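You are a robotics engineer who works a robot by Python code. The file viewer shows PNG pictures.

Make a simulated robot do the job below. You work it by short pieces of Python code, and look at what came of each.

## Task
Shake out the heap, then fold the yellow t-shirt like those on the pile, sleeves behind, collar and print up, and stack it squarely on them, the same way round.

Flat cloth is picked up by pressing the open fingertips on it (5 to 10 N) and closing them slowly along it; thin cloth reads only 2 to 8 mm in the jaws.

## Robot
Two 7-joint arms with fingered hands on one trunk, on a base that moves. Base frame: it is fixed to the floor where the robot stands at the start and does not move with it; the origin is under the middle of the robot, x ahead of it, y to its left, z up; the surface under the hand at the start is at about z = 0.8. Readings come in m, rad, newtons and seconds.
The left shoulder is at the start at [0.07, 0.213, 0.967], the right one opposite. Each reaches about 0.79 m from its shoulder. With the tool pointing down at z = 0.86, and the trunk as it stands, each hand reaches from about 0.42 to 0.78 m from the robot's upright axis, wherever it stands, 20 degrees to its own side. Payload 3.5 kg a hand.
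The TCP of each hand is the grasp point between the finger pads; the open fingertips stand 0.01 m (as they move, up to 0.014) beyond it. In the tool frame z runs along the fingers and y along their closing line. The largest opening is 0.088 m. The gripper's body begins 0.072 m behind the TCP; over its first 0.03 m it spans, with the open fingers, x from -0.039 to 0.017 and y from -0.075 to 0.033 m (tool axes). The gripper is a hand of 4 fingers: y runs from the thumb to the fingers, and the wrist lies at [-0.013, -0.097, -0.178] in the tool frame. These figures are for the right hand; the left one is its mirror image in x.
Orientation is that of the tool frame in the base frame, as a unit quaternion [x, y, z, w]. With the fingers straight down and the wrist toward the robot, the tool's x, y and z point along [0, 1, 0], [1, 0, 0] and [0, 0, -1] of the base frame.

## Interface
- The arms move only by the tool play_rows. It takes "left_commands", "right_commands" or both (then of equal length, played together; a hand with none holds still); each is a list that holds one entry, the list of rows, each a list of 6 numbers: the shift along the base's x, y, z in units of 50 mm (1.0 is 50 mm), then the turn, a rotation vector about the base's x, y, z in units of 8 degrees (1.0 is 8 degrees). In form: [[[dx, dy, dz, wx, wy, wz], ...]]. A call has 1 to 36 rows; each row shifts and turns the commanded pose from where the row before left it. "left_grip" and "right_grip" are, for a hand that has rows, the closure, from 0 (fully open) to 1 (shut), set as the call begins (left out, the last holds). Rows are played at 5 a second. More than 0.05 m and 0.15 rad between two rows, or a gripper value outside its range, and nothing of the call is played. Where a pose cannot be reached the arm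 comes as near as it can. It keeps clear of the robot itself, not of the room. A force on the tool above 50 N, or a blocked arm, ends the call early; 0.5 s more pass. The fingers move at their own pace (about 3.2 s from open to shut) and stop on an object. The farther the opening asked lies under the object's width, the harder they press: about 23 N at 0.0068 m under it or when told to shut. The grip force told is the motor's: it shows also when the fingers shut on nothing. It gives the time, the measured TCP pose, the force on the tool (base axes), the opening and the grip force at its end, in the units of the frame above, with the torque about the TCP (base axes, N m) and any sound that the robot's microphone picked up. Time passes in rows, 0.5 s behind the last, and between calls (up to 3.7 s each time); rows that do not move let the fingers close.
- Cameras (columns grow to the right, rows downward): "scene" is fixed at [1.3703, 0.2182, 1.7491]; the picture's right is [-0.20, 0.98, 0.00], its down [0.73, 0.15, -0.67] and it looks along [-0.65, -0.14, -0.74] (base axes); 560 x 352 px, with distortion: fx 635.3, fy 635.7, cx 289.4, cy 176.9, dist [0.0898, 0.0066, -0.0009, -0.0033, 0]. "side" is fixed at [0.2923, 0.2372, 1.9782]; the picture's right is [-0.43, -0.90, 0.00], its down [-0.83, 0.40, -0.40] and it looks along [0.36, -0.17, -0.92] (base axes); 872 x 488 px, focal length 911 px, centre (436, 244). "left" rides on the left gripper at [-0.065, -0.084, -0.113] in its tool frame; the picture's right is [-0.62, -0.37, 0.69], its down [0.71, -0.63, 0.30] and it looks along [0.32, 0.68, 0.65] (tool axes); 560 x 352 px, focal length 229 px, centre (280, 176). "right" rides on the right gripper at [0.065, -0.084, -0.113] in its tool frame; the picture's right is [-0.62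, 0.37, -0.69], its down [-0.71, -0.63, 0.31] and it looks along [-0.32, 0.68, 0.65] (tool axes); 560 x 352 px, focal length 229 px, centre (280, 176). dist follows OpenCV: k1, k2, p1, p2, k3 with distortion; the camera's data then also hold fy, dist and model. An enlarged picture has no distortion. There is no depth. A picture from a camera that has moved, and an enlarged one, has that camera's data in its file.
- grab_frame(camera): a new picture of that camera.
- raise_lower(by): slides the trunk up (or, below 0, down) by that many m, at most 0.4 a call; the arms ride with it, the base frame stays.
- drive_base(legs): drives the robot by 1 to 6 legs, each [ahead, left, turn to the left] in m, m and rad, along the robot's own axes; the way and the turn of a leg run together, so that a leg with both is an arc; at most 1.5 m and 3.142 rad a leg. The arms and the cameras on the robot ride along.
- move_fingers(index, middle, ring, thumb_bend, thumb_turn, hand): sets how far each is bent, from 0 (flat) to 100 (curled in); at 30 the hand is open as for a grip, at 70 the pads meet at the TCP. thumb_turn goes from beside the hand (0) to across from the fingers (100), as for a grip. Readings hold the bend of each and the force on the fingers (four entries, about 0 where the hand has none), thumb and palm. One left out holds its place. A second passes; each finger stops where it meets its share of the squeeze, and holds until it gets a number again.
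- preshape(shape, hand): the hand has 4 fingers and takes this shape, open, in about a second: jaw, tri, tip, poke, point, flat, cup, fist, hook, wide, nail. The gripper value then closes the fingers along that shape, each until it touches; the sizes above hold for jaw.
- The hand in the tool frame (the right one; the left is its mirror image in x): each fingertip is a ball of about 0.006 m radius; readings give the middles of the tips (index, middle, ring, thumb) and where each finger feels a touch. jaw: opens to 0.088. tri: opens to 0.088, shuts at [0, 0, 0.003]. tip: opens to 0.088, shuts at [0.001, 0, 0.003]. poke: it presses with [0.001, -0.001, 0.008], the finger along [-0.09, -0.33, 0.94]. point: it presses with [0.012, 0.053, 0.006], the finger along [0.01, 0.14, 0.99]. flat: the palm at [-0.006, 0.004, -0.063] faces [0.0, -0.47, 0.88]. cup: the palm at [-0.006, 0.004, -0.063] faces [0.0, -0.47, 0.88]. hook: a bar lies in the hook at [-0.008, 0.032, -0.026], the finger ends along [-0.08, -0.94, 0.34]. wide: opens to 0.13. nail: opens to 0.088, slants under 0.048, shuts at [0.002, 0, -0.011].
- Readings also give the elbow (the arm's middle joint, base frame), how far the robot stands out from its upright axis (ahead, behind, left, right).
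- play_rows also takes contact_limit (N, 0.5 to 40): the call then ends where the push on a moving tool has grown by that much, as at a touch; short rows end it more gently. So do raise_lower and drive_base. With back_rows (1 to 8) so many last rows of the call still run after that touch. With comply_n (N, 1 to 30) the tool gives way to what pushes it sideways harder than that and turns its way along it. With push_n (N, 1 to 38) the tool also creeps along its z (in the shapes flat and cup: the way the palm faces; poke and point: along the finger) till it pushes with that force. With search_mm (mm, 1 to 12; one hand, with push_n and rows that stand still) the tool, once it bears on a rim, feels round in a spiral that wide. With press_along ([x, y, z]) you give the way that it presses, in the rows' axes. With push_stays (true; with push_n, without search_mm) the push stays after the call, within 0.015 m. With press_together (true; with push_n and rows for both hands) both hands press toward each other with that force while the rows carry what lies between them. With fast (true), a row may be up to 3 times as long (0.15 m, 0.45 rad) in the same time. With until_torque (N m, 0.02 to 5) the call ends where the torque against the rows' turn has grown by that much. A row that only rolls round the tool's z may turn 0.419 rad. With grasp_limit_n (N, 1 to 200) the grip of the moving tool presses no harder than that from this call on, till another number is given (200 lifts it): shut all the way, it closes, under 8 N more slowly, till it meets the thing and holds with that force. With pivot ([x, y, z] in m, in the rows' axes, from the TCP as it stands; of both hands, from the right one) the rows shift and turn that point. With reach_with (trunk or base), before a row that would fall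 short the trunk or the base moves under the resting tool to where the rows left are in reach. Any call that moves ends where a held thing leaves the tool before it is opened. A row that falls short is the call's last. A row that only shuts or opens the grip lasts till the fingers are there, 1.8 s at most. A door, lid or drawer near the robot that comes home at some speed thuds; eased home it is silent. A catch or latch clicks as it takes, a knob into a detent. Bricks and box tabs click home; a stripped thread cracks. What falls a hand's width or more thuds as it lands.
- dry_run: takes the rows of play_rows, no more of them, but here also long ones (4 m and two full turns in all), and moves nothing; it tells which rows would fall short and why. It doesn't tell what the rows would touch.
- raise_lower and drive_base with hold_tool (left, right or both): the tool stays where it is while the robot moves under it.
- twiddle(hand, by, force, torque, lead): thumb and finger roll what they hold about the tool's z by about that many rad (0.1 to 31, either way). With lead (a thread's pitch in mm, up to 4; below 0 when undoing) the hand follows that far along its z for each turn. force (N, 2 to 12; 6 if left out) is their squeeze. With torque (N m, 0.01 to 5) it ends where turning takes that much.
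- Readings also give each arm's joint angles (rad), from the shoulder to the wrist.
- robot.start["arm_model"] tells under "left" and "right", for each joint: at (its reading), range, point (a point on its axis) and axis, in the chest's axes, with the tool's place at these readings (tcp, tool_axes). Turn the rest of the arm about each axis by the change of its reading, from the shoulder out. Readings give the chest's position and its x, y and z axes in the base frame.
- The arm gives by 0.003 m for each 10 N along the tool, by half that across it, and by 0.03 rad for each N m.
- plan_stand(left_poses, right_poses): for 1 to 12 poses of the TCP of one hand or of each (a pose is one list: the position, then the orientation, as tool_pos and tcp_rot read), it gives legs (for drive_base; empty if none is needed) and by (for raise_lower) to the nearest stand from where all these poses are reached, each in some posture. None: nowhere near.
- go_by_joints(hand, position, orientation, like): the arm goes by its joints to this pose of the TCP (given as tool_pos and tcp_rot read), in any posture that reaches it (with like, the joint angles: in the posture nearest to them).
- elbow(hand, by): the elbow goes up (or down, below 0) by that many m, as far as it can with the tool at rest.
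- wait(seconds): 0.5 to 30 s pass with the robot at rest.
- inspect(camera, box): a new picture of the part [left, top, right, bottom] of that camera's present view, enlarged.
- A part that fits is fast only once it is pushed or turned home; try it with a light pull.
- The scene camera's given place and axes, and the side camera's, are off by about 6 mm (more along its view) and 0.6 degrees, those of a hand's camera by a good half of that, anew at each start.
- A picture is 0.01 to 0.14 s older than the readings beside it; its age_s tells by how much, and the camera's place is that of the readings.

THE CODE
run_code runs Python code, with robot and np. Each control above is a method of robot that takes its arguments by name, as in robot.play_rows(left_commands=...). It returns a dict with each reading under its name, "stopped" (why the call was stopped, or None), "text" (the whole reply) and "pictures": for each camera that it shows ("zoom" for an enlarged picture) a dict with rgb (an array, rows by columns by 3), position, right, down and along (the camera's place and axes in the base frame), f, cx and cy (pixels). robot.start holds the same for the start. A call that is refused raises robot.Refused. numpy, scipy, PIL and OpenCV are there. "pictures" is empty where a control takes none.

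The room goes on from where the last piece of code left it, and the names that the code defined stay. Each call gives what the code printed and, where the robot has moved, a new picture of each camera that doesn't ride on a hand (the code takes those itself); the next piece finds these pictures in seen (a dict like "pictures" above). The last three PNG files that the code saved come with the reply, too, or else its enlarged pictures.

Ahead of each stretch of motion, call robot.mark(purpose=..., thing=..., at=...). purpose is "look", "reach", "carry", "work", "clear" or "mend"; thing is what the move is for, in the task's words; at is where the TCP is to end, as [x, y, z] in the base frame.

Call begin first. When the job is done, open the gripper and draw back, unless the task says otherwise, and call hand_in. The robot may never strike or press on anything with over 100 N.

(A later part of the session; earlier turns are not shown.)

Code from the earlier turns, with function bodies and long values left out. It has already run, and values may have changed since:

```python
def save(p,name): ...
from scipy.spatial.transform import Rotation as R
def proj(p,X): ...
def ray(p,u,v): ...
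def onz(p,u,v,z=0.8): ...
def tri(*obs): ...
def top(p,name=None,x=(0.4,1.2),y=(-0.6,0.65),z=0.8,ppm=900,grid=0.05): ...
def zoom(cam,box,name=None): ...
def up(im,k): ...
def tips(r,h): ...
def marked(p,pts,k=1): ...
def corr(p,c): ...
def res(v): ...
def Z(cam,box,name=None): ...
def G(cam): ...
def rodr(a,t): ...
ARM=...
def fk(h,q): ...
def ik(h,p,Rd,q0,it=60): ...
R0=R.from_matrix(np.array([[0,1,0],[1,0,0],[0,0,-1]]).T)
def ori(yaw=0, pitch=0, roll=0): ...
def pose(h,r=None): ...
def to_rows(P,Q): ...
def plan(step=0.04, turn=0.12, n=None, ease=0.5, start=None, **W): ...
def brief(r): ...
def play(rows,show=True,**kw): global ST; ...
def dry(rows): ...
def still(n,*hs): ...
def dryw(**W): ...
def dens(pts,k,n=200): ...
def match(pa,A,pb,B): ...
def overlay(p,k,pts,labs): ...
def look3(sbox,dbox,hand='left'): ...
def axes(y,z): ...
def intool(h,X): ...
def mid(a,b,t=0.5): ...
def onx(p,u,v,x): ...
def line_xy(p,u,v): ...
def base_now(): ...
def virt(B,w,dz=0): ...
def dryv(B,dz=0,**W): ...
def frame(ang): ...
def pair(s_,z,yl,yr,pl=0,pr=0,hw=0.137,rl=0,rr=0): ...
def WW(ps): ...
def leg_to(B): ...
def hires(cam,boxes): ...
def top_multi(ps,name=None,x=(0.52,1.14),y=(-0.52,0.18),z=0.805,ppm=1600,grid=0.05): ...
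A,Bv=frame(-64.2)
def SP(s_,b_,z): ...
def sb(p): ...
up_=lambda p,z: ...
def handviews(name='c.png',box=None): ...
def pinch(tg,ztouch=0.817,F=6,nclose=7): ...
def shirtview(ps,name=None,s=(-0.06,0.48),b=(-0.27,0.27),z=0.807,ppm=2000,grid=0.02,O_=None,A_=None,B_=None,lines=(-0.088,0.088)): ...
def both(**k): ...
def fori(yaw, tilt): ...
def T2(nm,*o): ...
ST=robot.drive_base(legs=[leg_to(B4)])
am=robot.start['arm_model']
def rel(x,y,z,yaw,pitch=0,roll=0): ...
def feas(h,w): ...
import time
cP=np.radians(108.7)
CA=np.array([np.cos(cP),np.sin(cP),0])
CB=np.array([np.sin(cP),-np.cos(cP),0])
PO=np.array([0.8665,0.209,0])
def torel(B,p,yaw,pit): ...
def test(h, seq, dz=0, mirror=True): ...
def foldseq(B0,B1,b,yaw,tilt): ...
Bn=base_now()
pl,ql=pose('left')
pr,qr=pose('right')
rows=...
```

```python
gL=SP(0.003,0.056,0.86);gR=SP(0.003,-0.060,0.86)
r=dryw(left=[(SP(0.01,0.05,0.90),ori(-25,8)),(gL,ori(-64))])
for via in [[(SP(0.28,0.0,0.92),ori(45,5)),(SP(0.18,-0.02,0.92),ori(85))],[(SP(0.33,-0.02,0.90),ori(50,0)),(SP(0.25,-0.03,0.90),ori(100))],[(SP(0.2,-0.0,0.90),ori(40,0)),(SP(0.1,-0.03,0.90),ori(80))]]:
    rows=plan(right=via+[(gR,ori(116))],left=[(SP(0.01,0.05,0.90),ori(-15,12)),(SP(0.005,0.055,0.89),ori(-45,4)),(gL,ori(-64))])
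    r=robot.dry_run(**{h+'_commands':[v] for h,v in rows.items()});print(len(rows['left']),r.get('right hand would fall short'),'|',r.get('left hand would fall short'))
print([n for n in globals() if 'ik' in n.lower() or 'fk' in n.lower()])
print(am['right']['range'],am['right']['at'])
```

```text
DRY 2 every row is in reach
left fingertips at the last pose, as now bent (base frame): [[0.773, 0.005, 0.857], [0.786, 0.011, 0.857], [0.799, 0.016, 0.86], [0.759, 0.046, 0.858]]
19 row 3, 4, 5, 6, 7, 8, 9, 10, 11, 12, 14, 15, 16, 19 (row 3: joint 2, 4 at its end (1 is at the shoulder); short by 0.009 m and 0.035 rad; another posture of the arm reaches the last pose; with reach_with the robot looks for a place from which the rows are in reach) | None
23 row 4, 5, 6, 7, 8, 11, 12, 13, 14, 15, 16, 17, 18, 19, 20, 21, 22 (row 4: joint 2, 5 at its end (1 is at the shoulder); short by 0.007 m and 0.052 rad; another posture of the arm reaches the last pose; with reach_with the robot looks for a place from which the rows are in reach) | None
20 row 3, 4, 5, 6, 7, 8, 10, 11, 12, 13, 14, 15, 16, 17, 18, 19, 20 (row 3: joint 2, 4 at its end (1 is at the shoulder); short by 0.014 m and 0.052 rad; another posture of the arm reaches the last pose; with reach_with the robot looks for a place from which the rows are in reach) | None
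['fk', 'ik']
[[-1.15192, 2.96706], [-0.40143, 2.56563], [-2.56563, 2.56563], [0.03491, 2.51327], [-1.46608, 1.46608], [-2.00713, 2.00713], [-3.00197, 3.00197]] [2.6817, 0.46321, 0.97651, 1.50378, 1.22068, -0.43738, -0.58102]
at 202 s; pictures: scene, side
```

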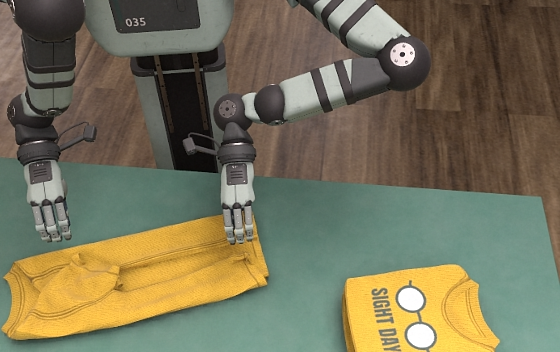

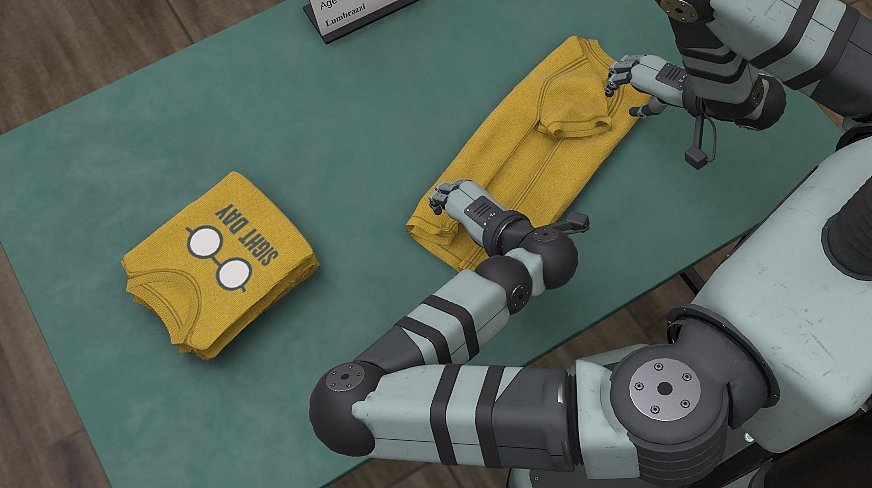

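```python
def tochest(p,q,B=None,cz=None):
    B=base_now() if B is None else B;cz=cz or ST['chest position'][2]
    Rm=R.from_euler('z',-B[2],degrees=True)
    return Rm.apply(np.array(p)-[B[0],B[1],cz]),(Rm*q).as_matrix()
def fromchest(x):
    B=base_now();return R.from_euler('z',B[2],degrees=True).apply(x)+[B[0],B[1],ST['chest position'][2]]
x,Rm,Ps,As=fk('right',ST['right_joint angles']);print(fromchest(x),ST['right_tool_pos'],fromchest(Ps[3]))
def sols(h,p,q,B=None,n=60,cz=None):
    m=ARM[h];out=[];rs=np.random.RandomState(0);x,Rd=tochest(p,q,B,cz)
    for i in range(n):
        q_,e=ik(h,x,Rd,rs.uniform(m['rng'][:,0],m['rng'][:,1]))
        if e<1e-3: out.append((min(np.minimum(q_-m['rng'][:,0],m['rng'][:,1]-q_)),q_,fk(h,q_)[2][3]))
    out.sort(key=lambda a:-a[0]);return out
for mg,q_,el in sols('right',SP(0.003,-0.06,0.88),ori(116),n=150)[:14]:print(round(mg,2),np.round(q_,2),np.round(el,2))
print()
for mg,q_,el in sols('left',SP(0.003,0.056,0.86),ori(-64),n=100)[:8]:print(round(mg,2),np.round(q_,2),np.round(el,2))
```

```text
[ 0.7979 -0.297   0.8883] [0.7992, -0.2966, 0.8863] [ 0.713  -0.2476  1.2714]
0.59 [ 1.48  0.18  1.45  1.77  0.81  0.02 -1.74] [ 0.36 -0.24 -0.03]
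0.58 [ 1.5   0.18  1.42  1.77  0.78  0.01 -1.72] [ 0.36 -0.24 -0.03]
0.58 [ 1.52  0.18  1.38  1.77  0.75  0.   -1.71] [ 0.36 -0.24 -0.02]
0.58 [ 1.53  0.18  1.38  1.77  0.74 -0.   -1.7 ] [ 0.36 -0.24 -0.02]
0.57 [ 1.56  0.17  1.34  1.78  0.71 -0.01 -1.69] [ 0.36 -0.24 -0.01]
0.56 [ 1.61  0.16  1.28  1.79  0.64 -0.03 -1.65] [ 0.36 -0.23  0.  ]
0.56 [ 1.61  0.16  1.27  1.79  0.63 -0.03 -1.65] [ 0.36 -0.23  0.  ]
0.55 [ 1.63  0.15  1.24  1.79  0.6  -0.04 -1.63] [ 0.36 -0.23  0.01]
0.55 [ 1.64  0.15  1.23  1.79  0.59 -0.04 -1.63] [ 0.36 -0.23  0.01]
0.54 [ 1.66  0.14  1.21  1.79  0.57 -0.05 -1.62] [ 0.36 -0.23  0.02]
0.53 [ 1.37  0.19  1.58  1.75  0.94  0.07 -1.8 ] [ 0.36 -0.24 -0.06]
0.51 [ 1.36  0.19  1.6   1.75  0.95  0.08 -1.81] [ 0.36 -0.24 -0.06]
0.5 [ 1.35  0.19  1.61  1.75  0.96  0.08 -1.81] [ 0.36 -0.24 -0.06]
0.5 [ 1.76  0.1   1.08  1.8   0.42 -0.08 -1.54] [ 0.36 -0.22  0.04]

0.79 [ 1.72  0.77  1.01  1.72  0.51 -0.34 -1.97] [0.3  0.4  0.02]
0.79 [ 1.73  0.77  1.    1.72  0.51 -0.34 -1.96] [0.3  0.4  0.02]
0.79 [ 1.77  0.75  0.92  1.73  0.44 -0.35 -1.93] [0.3  0.4  0.03]
0.79 [ 1.79  0.74  0.89  1.73  0.42 -0.35 -1.92] [0.3  0.4  0.03]
0.78 [ 1.89  0.66  0.69  1.74  0.24 -0.37 -1.83] [0.31 0.38 0.06]
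0.78 [ 1.9   0.65  0.67  1.74  0.22 -0.37 -1.82] [0.31 0.38 0.06]
0.77 [ 1.91  0.65  0.65  1.74  0.2  -0.37 -1.81] [0.31 0.38 0.06]
0.77 [ 1.92  0.64  0.63  1.74  0.18 -0.38 -1.8 ] [0.31 0.37 0.06]
at 202 s; pictures: none, as the robot has not moved
```

```python
q0=np.array(ST['right_joint angles'])
for like in([1.5,0.18,1.42,1.77,0.78,0,-1.72],[1.64,0.15,1.23,1.79,0.59,-0.04,-1.63]):
    x,Rd=tochest(SP(0.012,-0.06,0.885),ori(116));q1,e=ik('right',x,Rd,like);print(np.round(q1,2),e)
    for u in np.linspace(0,1,9):
        x,Rm,Ps,As=fk('right',q0+(q1-q0)*u);w=fromchest(x)
        e=(R.from_euler('z',base_now()[2],degrees=True)*R.from_matrix(Rm)*R0.inv()).as_euler('ZXY',degrees=True)
        print(np.round(sb(w),3),round(w[2],3),np.round([e[0],-e[2],e[1]]))
```

```text
[ 1.51  0.21  1.42  1.8   0.79  0.   -1.72] 0.00023280968662797586
[ 0.307 -0.058] 0.888 [28. 22.  1.]
[ 0.27  -0.073] 0.836 [35. 13. -6.]
[ 0.226 -0.09 ] 0.8 [ 46.   4. -10.]
[ 0.178 -0.103] 0.781 [ 58.  -4. -11.]
[ 0.13 -0.11] 0.778 [70. -9. -9.]
[ 0.087 -0.109] 0.79 [ 82. -12.  -6.]
[ 0.051 -0.101] 0.813 [ 94. -11.  -2.]
[ 0.026 -0.084] 0.846 [105.  -7.   0.]
[ 0.012 -0.06 ] 0.885 [116.  -0.   0.]
[ 1.65  0.18  1.23  1.82  0.59 -0.05 -1.63] 0.0002199715385556239
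[ 0.307 -0.058] 0.888 [28. 22.  1.]
[ 0.278 -0.069] 0.841 [34. 13. -6.]
[ 0.24  -0.081] 0.806 [ 43.   4. -10.]
[ 0.197 -0.092] 0.786 [ 54.  -4. -11.]
[ 0.151 -0.099] 0.781 [ 66. -10.  -9.]
[ 0.108 -0.099] 0.79 [ 79. -12.  -6.]
[ 0.068 -0.093] 0.811 [ 91. -12.  -2.]
[ 0.035 -0.08 ] 0.843 [104.  -7.   1.]
[ 0.012 -0.06 ] 0.885 [116.  -0.  -0.]
at 202 s; pictures: none, as the robot has not moved
```

```python
res=[]
for s_,b_,z_,yw in[(0.2,-0.06,0.93,70),(0.2,-0.06,0.96,80),(0.15,-0.06,0.96,90),(0.22,-0.04,0.94,60),(0.25,-0.04,0.93,60),(0.22,-0.06,0.96,90)]:
    best=[]
    for mg,q1,el in sols('right',SP(s_,b_,z_),ori(yw),n=40):
        if q1[1]<0.15 or q1[2]<0.3 or mg<0.15: continue
        zs=[fromchest(fk('right',q0+(q1-q0)*u)[0])[2] for u in np.linspace(0,1,11)]
        best.append((min(zs),mg,q1))
    best.sort(key=lambda a:-a[0])
    for b in best[:2]+best[len(best)//2:len(best)//2+1]:print((s_,b_,z_,yw),round(b[0],3),round(b[1],2),np.round(b[2],2))
```

```text
(0.2, -0.06, 0.93, 70) 0.815 0.15 [ 1.49  0.86  1.63  2.36  1.05  0.38 -1.09]
(0.2, -0.06, 0.93, 70) 0.814 0.15 [ 1.43  0.85  1.7   2.36  1.09  0.38 -1.09]
(0.2, -0.06, 0.93, 70) 0.812 0.16 [ 1.35  0.85  1.8   2.36  1.15  0.39 -1.1 ]
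(0.2, -0.06, 0.96, 80) 0.86 0.17 [ 2.41  0.53  0.51  2.35  0.14  0.11 -1.11]
(0.2, -0.06, 0.96, 80) 0.853 0.17 [ 2.32  0.64  0.66  2.35  0.31  0.11 -1.14]
(0.2, -0.06, 0.96, 80) 0.817 0.18 [ 1.62  0.89  1.6   2.33  1.    0.16 -1.23]
(0.15, -0.06, 0.96, 90) 0.842 0.25 [ 2.23  0.51  0.79  2.27  0.3   0.05 -1.18]
(0.15, -0.06, 0.96, 90) 0.826 0.25 [ 1.97  0.66  1.15  2.26  0.63  0.07 -1.24]
(0.15, -0.06, 0.96, 90) 0.82 0.26 [ 1.83  0.7   1.33  2.25  0.78  0.09 -1.27]
(0.22, -0.04, 0.94, 60) 0.869 0.15 [ 2.41  0.38  0.4   2.36  0.11  0.35 -0.78]
(0.22, -0.04, 0.94, 60) 0.857 0.16 [ 2.26  0.61  0.67  2.36  0.41  0.35 -0.83]
(0.22, -0.04, 0.94, 60) 0.82 0.18 [ 1.53  0.87  1.64  2.34  1.11  0.41 -0.93]
(0.25, -0.04, 0.93, 60) 0.856 0.17 [ 2.27  0.71  0.57  2.35  0.35  0.33 -0.97]
(0.25, -0.04, 0.93, 60) 0.855 0.17 [ 2.26  0.72  0.6   2.35  0.38  0.33 -0.97]
(0.25, -0.04, 0.93, 60) 0.813 0.19 [ 1.34  0.98  1.82  2.33  1.14  0.4  -1.09]
(0.22, -0.06, 0.96, 90) 0.847 0.23 [ 2.33  0.71  0.61  2.28  0.27 -0.08 -1.38]
(0.22, -0.06, 0.96, 90) 0.826 0.24 [ 1.99  0.91  1.11  2.28  0.67 -0.05 -1.44]
(0.22, -0.06, 0.96, 90) 0.822 0.24 [ 1.91  0.94  1.21  2.28  0.74 -0.04 -1.46]
at 202 s; pictures: none, as the robot has not moved
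```

```python
p_,q_=pose('right')
S=sols('right',p_,q_,n=80)
for mg,q1,el in sorted(S,key=lambda a:a[2][1])[::4]:print(round(mg,2),np.round(q1,2),np.round(el,2))
for via in [[(SP(0.33,0.03,0.90),ori(35,5)),(SP(0.28,0.03,0.90),ori(70)),(SP(0.15,0.0,0.90),ori(100))],
            [(SP(0.31,0.0,0.87),ori(35,-10)),(SP(0.25,0.0,0.87),ori(75,-10)),(SP(0.12,-0.03,0.87),ori(105))],
            [(SP(0.36,0.0,0.89),ori(45,0,-15)),(SP(0.3,0.0,0.90),ori(80,0,-15)),(SP(0.15,-0.03,0.90),ori(105))],
            [(SP(0.30,0.0,0.89),ori(35,10,20)),(SP(0.22,0.0,0.90),ori(70,10,20)),(SP(0.12,-0.03,0.90),ori(100,5,10))],
            [(SP(0.28,0.02,0.89),ori(30,10,-20)),(SP(0.2,0.02,0.90),ori(60,10,-20)),(SP(0.1,-0.03,0.90),ori(100,5,-10))]]:
    rows=plan(right=via+[(gR,ori(116))],left=[(SP(0.01,0.05,0.90),ori(-15,12)),(SP(0.005,0.055,0.89),ori(-40,4)),(SP(0.005,0.055,0.88),ori(-55,0)),(gL,ori(-64))])
    r=robot.dry_run(**{h+'_commands':[v] for h,v in rows.items()});print(len(rows['left']),str(r.get('right hand would fall short'))[:190],'|',r.get('left hand would fall short'))
```

```text
23 row 3, 4, 5, 6, 7, 8, 9, 10, 11, 12, 13, 14, 15, 16, 17, 19, 22 (row 3: joint 2, 5 at its end (1 is at the shoulder); short by 0.011 m and 0.035 rad; another posture of the arm reaches the l | None
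23 row 3, 4, 5, 6, 7, 8, 10, 12, 13, 15, 16, 17, 18, 19, 20, 21, 22, 23 (row 3: joint 2, 5 at its end (1 is at the shoulder); short by 0.009 m and 0.07 rad; another posture of the arm reaches t | None
22 row 3, 4, 5, 6, 7, 8, 11, 12, 13, 14, 15, 16, 17, 19, 21 (row 3: joint 2, 5 at its end (1 is at the shoulder); short by 0.007 m and 0.035 rad; another posture of the arm reaches the last pos | None
22 row 4, 5, 6, 7, 8, 9, 10, 11, 12, 16, 22 (row 4: joint 2, 5 at its end (1 is at the shoulder); short by 0.007 m and 0.052 rad; another posture of the arm reaches the last pose; with reach_wi | None
22 row 2, 3, 4, 5 (row 2: the arm would meet the robot's body; short by 0.009 m and 0.035 rad; another posture of the arm reaches the last pose; with reach_with the robot looks for a place from | None
at 202 s; pictures: scene, side
```

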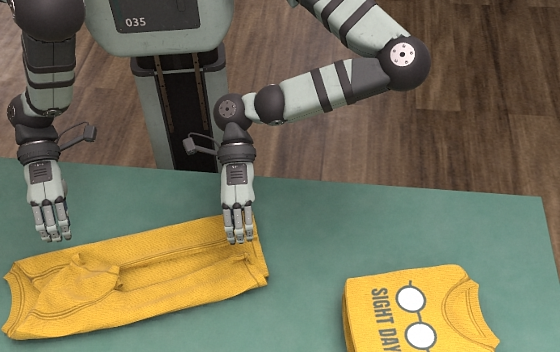

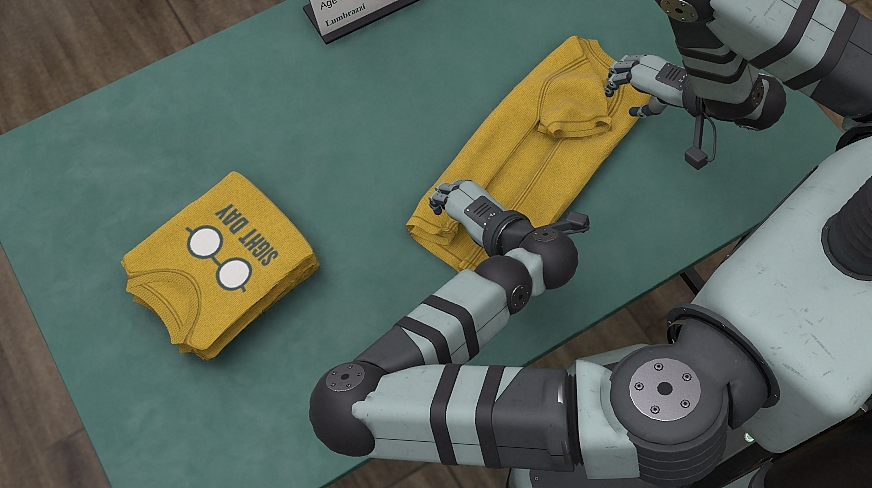

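```python
rs=np.random.RandomState(1);good=[]
Lw=[(SP(0.01,0.05,0.89),ori(-10,14)),(SP(0.005,0.055,0.89),ori(-35,5)),(SP(0.005,0.055,0.88),ori(-55,0)),(gL,ori(-64))]
t0=time.time()
for i in range(70):
    s1=rs.uniform(0.26,0.34);b1=rs.uniform(-0.02,0.05);z1=rs.uniform(0.87,0.93);y1=rs.uniform(20,50);p1=rs.uniform(5,30);r1=rs.uniform(-25,0)
    s2=rs.uniform(0.17,0.26);b2=rs.uniform(-0.03,0.03);y2=rs.uniform(50,80);p2=rs.uniform(0,20);r2=rs.uniform(-20,0)
    via=[(SP(s1,b1,z1),ori(y1,p1,r1)),(SP(s2,b2,0.90),ori(y2,p2,r2)),(SP(0.09,-0.04,0.895),ori(100,p2/3,r2/3))]
    rows=plan(right=via+[(gR,ori(116))],left=Lw)
    r=robot.dry_run(**{h+'_commands':[v] for h,v in rows.items()})
    k=r.get('right hand would fall short')
    if k is None and r.get('left hand would fall short') is None: good.append((len(rows['left']),via));print(len(rows['left']),np.round([s1,b1,z1,y1,p1,r1,s2,b2,y2,p2,r2],2))
    if time.time()-t0>100:break
print(i,len(good))
```

```text
20 [  0.26   0.02   0.88  37.68  22.49 -22.44   0.21   0.01  62.43   1.    -9.28]
22 [  0.3   -0.02   0.92  26.99  25.18 -15.3    0.25   0.01  66.69   2.73 -18.8 ]
20 [  0.26  -0.02   0.9   38.19  19.22 -17.07   0.26   0.    61.4   11.02  -5.09]
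22 [  0.28  -0.     0.91  30.36  24.91 -13.85   0.24   0.03  59.01   2.86  -1.97]
23 [  0.28   0.03   0.9   21.71  17.71 -19.7    0.24  -0.01  50.83  11.87  -3.12]
22 [  0.28  -0.01   0.9   23.27  20.84  -4.93   0.23   0.02  60.27  16.92 -11.42]
24 [  0.31  -0.02   0.9   20.09  28.78  -2.36   0.24   0.02  54.37   3.15 -16.25]
22 [  0.3    0.02   0.89  20.28  19.42 -17.21   0.22   0.02  62.79   4.95 -12.57]
22 [  0.28  -0.01   0.88  31.31   5.67 -22.23   0.23   0.02  52.42   4.63 -15.85]
69 9
at 202 s; pictures: scene, side
```

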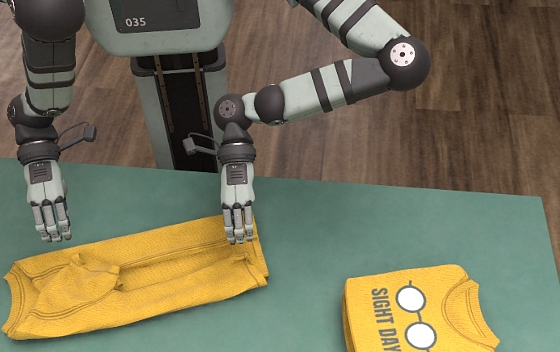

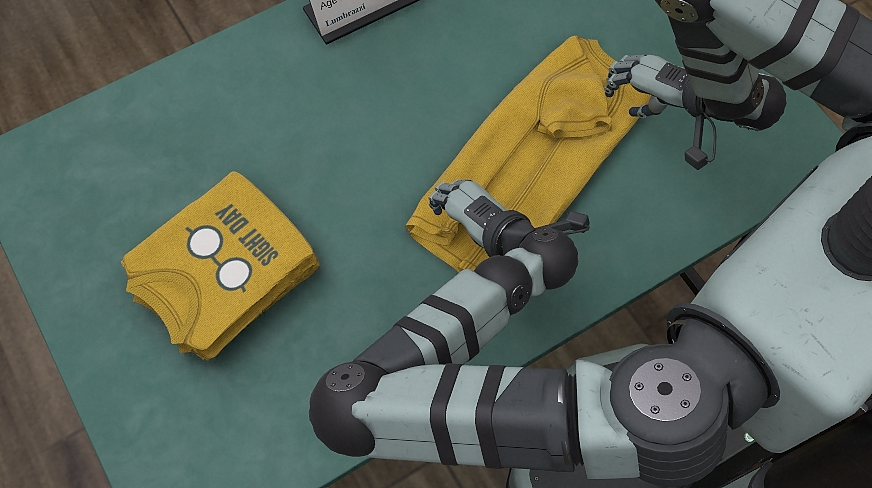

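```python
via=[(SP(0.275,0.005,0.90),ori(28,20,-16)),(SP(0.22,0.015,0.90),ori(60,6,-13)),(SP(0.09,-0.04,0.895),ori(100,2,-4))]
gL=SP(0.003,0.056,0.85);gR=SP(0.003,-0.060,0.85)
Lw[-1]=(gL,ori(-64))
rows=plan(right=via+[(gR,ori(116))],left=Lw)
r=dry(rows)
if 'fall short' not in r['text']:
    robot.mark(purpose='reach',thing='hem of the yellow t-shirt',at=list(gR))
    play(rows)
    both(s=(-0.1,0.2),b=(-0.15,0.15),ppm=3000)
    handviews()
```

```text
DRY 21 every row is in reach
left fingertips at the last pose, as now bent (base frame): [[0.773, 0.005, 0.847], [0.786, 0.011, 0.847], [0.799, 0.016, 0.85], [0.759, 0.046, 0.848]]
right fingertips at the last pose, as now bent (base frame): [[0.649, -0.008, 0.848], [0.662, -0.002, 0.848], [0.674, 0.004, 0.85], [0.673, -0.044, 0.848]]
t 208.8 stopped=None base=[0.3628, -0.2489, 0.318] chest z=1.176
 left p=[0.7684, 0.0263, 0.8508] yaw,pitch,roll=[-64.  -0.   0.] F=[0.0, 0.1, 0.3] w=0.03 gf=0.1 ff=[0.0, 0.0, 0.0, 0.0, 0.0, 0.0] q=[ 1.16  0.8   1.88  1.64  1.09 -0.12 -2.26]
 right p=[0.6629, -0.0246, 0.8506] yaw,pitch,roll=[116.   0.  -0.] F=[0.1, -0.1, 0.4] w=0.0312 gf=0.0 ff=[0.1, 0.1, 0.0, 0.1, 0.0, 0.0] q=[ 1.09  0.16  1.84  1.68  1.15  0.25 -2.  ]
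  left joints allow a turn about the tool's z of: [0.698, -1.222] | right joints allow a turn about the tool's z of: [1.047, -1.222]
at 209 s; pictures: scene, side, a.png, b.png, c.png
```

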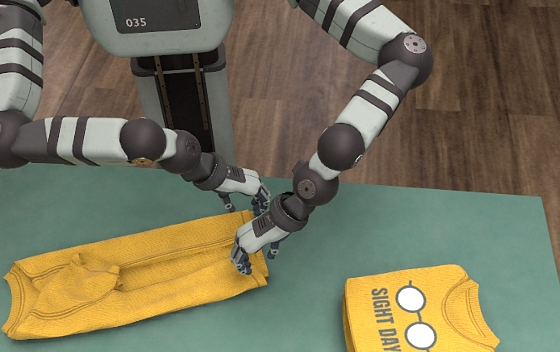

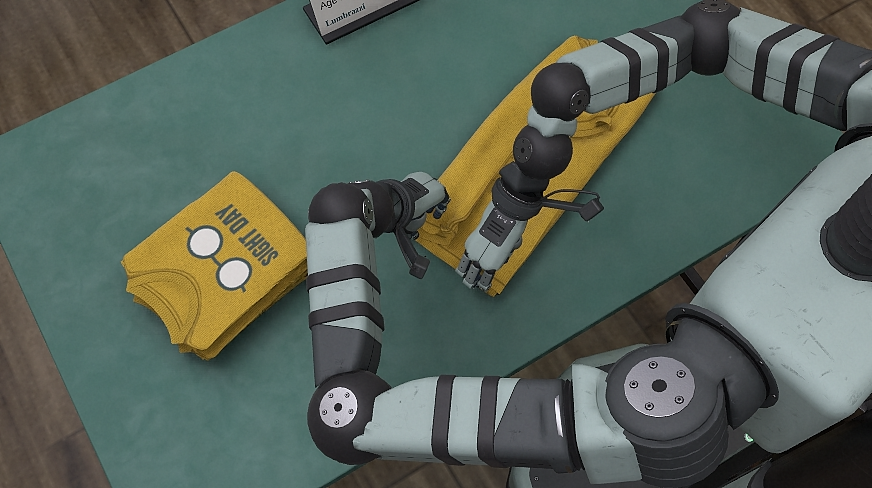

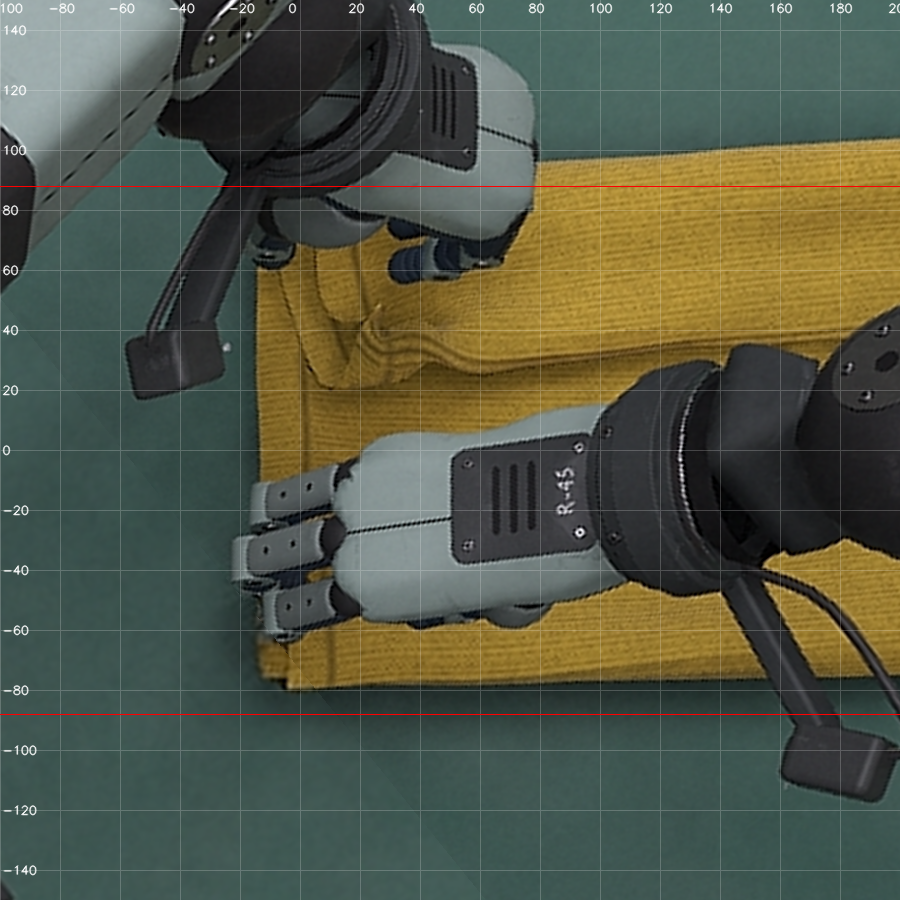

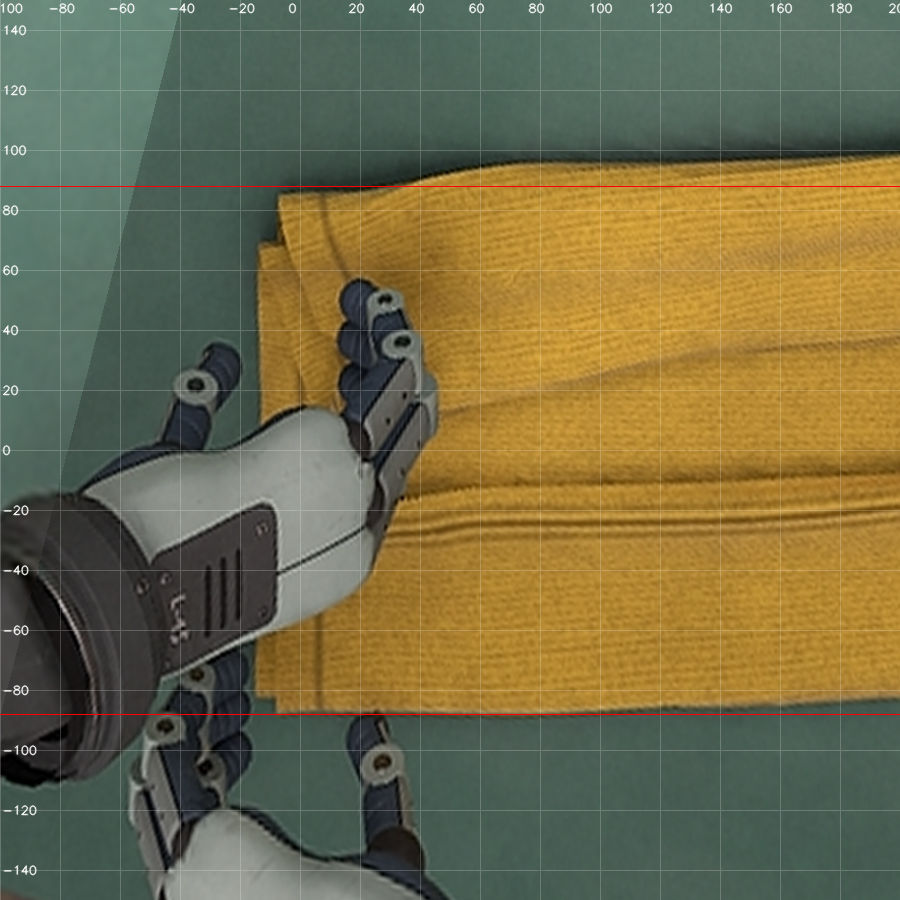

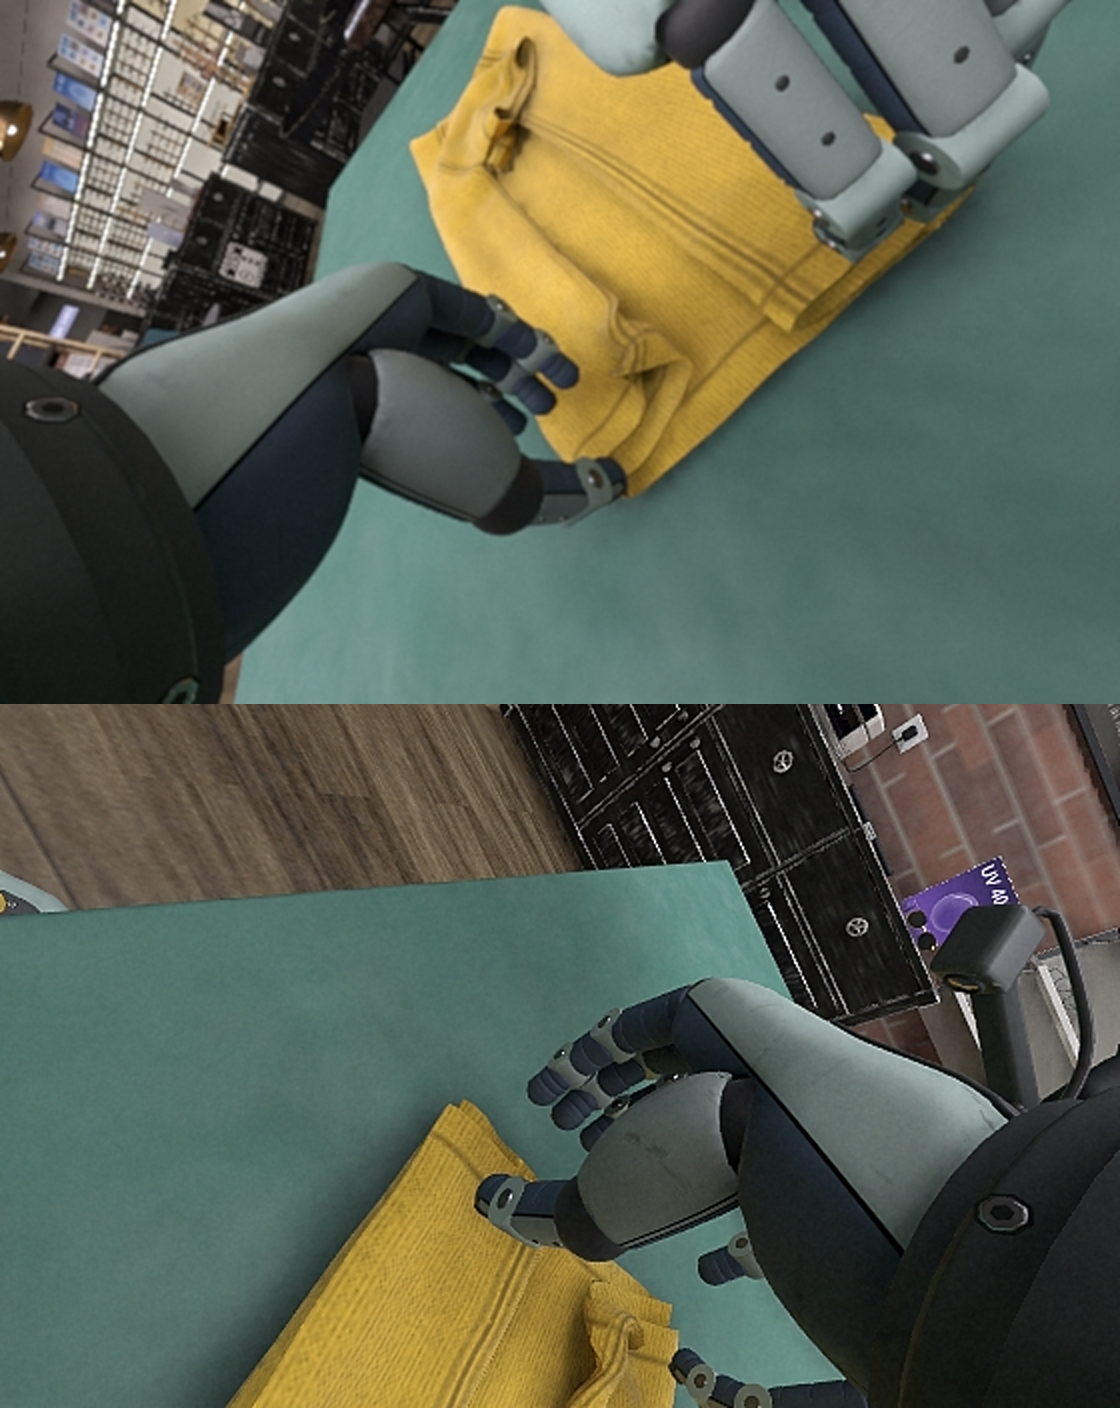

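```python
tg=dict(left=(SP(0.004,0.056,0.82),ori(-64,6)),right=(SP(0.003,-0.060,0.82),ori(116,-6)))
robot.mark(purpose='reach',thing='hem of the yellow t-shirt',at=list(SP(0.003,-0.06,0.813)))
pinch(tg,ztouch=0.819,F=8,nclose=7)
handviews()
both(s=(-0.1,0.2),b=(-0.15,0.15),ppm=3000)
```

```text
pressed {'left': ([0.7689, 0.0252, 0.816], [-1.2, 1.3, 8.0]), 'right': ([0.6627, -0.0238, 0.8134], [-0.7, -0.1, 9.1])}
t 215.2 stopped=None base=[0.3628, -0.2489, 0.318] chest z=1.176
 left p=[0.7696, 0.0241, 0.8168] yaw,pitch,roll=[-64.   6.   0.] F=[0.3, 0.3, 6.8] w=0.0 gf=22.9 ff=[0.0, 0.0, 0.0, 0.0, 0.1, 0.1] q=[ 1.03  0.82  1.9   1.57  0.96 -0.18 -2.39]
 right p=[0.6648, -0.0246, 0.8127] yaw,pitch,roll=[116.  -6.   0.] F=[0.8, -0.6, 7.7] w=0.0 gf=23.2 ff=[0.0, 0.0, 0.0, 0.0, 0.0, 0.0] q=[ 1.1   0.09  1.74  1.55  1.14  0.27 -2.03]
  left joints allow a turn about the tool's z of: [2.269, -1.222] | right joints allow a turn about the tool's z of: [1.047, -0.873]
left [[-0.0052, 0.0029, 0.0046], [0.0106, 0.0007, 0.0031], [0.0229, -0.0003, 0.0015], [0.0, -0.0089, 0.0027]]
right [[0.0044, 0.0018, 0.0029], [-0.0066, 0.0022, 0.0038], [-0.0246, -0.0002, 0.0011], [-0.0004, -0.012, 0.0022]]
at 216 s; pictures: scene, side, c.png, a.png, b.png
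```

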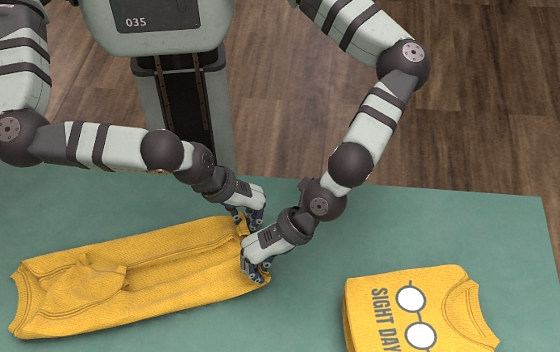

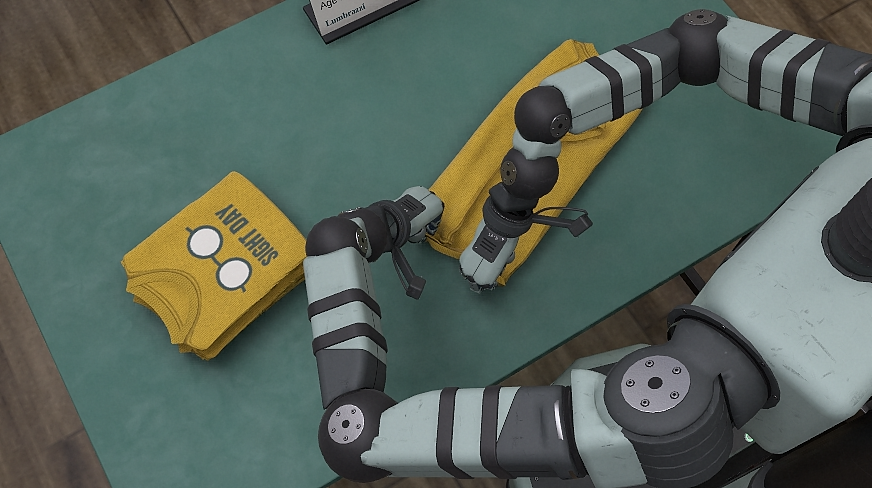

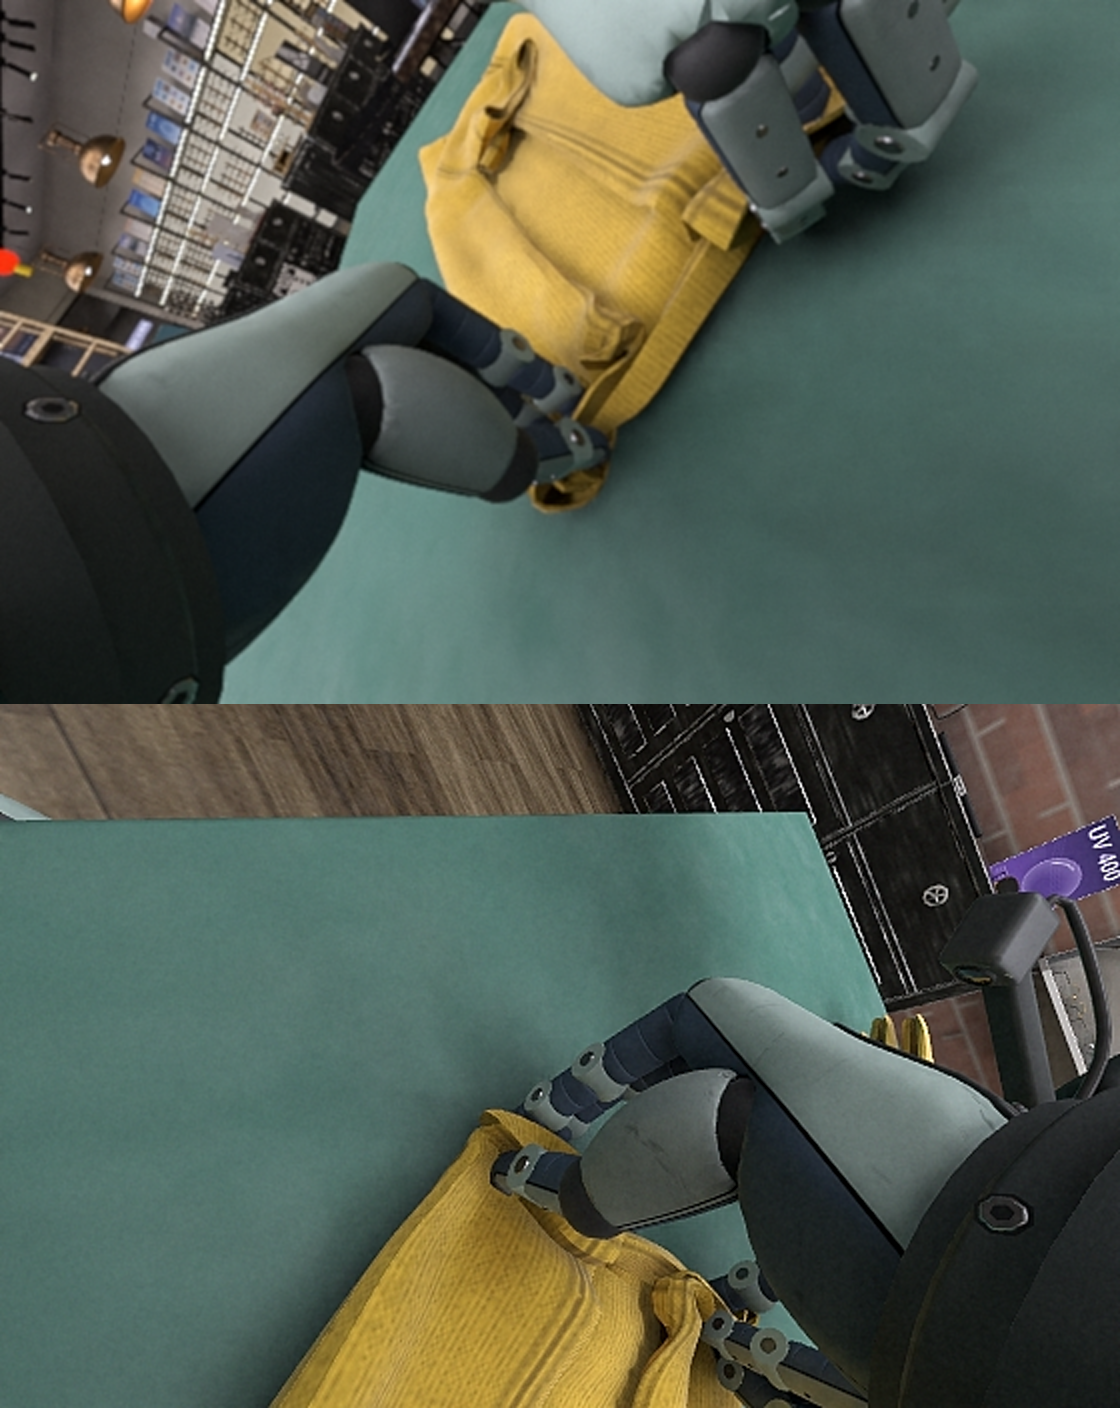

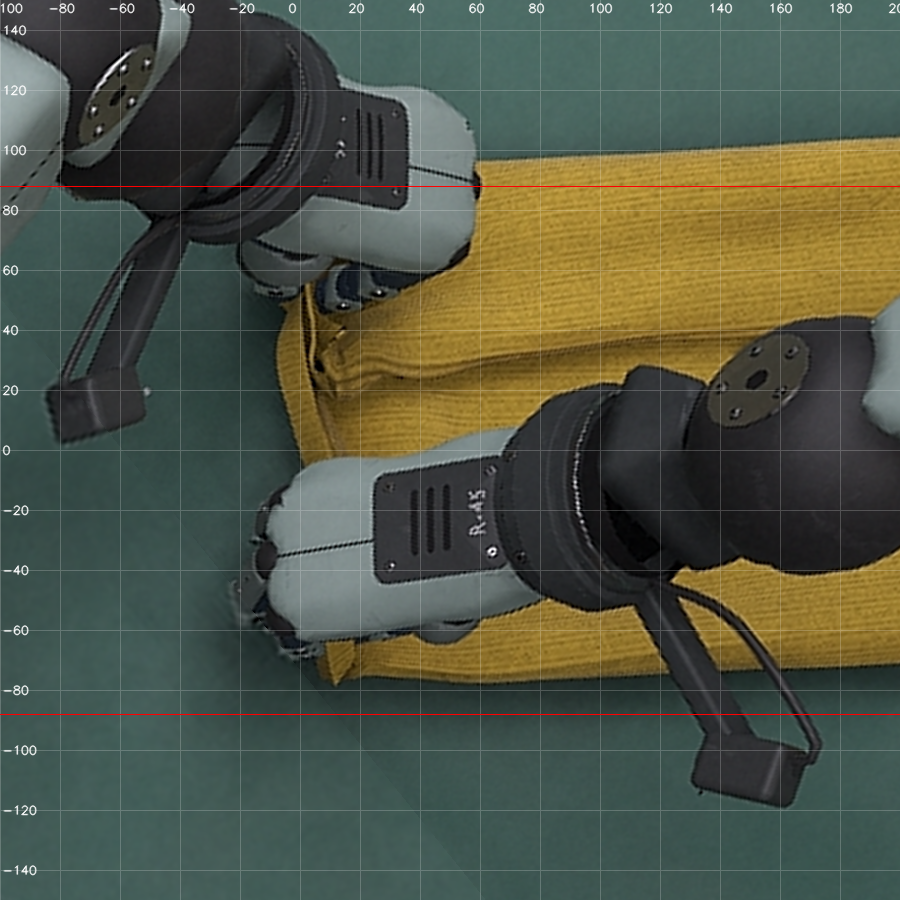

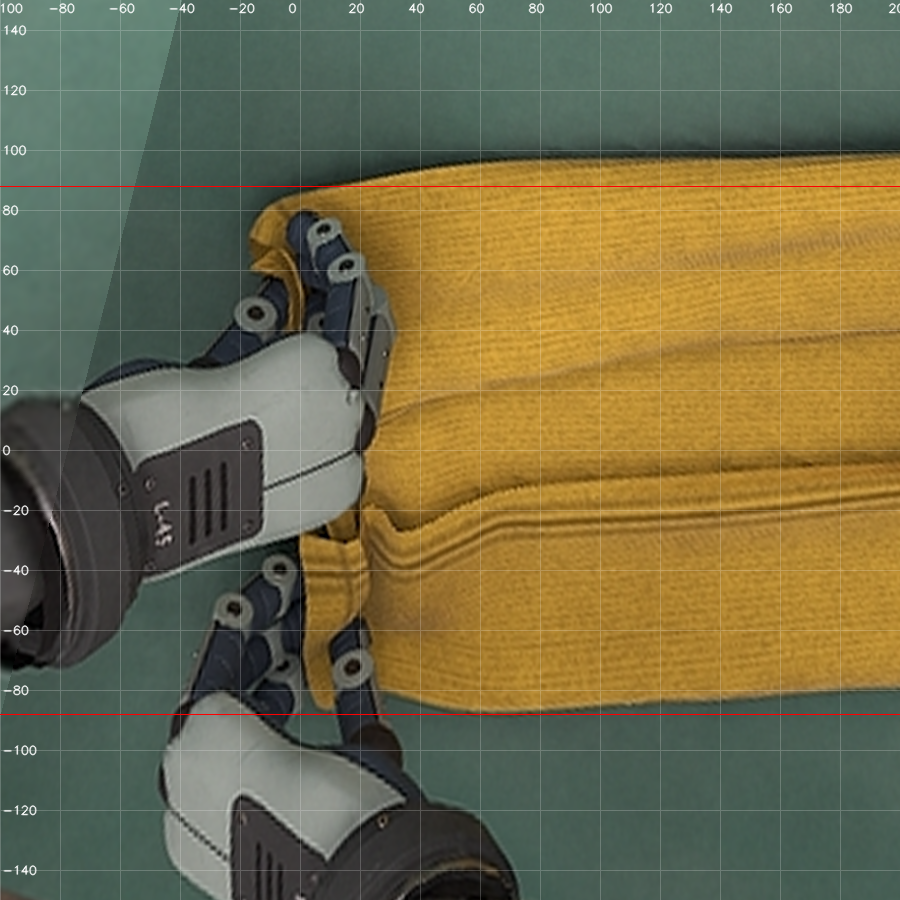

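```python
print(sb(pose('left')[0]),sb(pose('right')[0]))
robot.mark(purpose='work',thing='fold the yellow t-shirt in half',at=list(SP(0.035,-0.058,0.90)))
rows=plan(step=0.018,left=[(SP(0.007,0.057,0.845),ori(-64,3)),(SP(0.030,0.060,0.90),ori(-64,0))],right=[(SP(0.009,-0.058,0.843),ori(116,-3)),(SP(0.034,-0.056,0.90),ori(116,0))])
play(rows)
handviews()
both()
```

```text
[0.006 0.057] [ 0.004 -0.059]
t 217.8 stopped=None base=[0.3628, -0.2489, 0.318] chest z=1.177
 left p=[0.7821, 0.0049, 0.8955] yaw,pitch,roll=[-64.   0.  -0.] F=[-0.4, 0.2, 0.2] w=0.0 gf=22.5 ff=[0.0, 0.0, 0.0, 0.0, 0.1, 0.1] q=[ 1.23  0.74  1.94  1.66  1.18 -0.12 -2.15]
 right p=[0.6804, -0.0513, 0.8962] yaw,pitch,roll=[116.  -0.   0.] F=[0.3, 0.5, 0.0] w=0.0 gf=22.6 ff=[0.1, 0.0, 0.0, 0.1, 0.0, 0.1] q=[ 1.19  0.25  1.9   1.79  1.24  0.15 -1.89]
  left joints allow a turn about the tool's z of: [0.698, -1.222] | right joints allow a turn about the tool's z of: [1.745, -0.873]
at 218 s; pictures: scene, side, c.png, a.png, b.png
```

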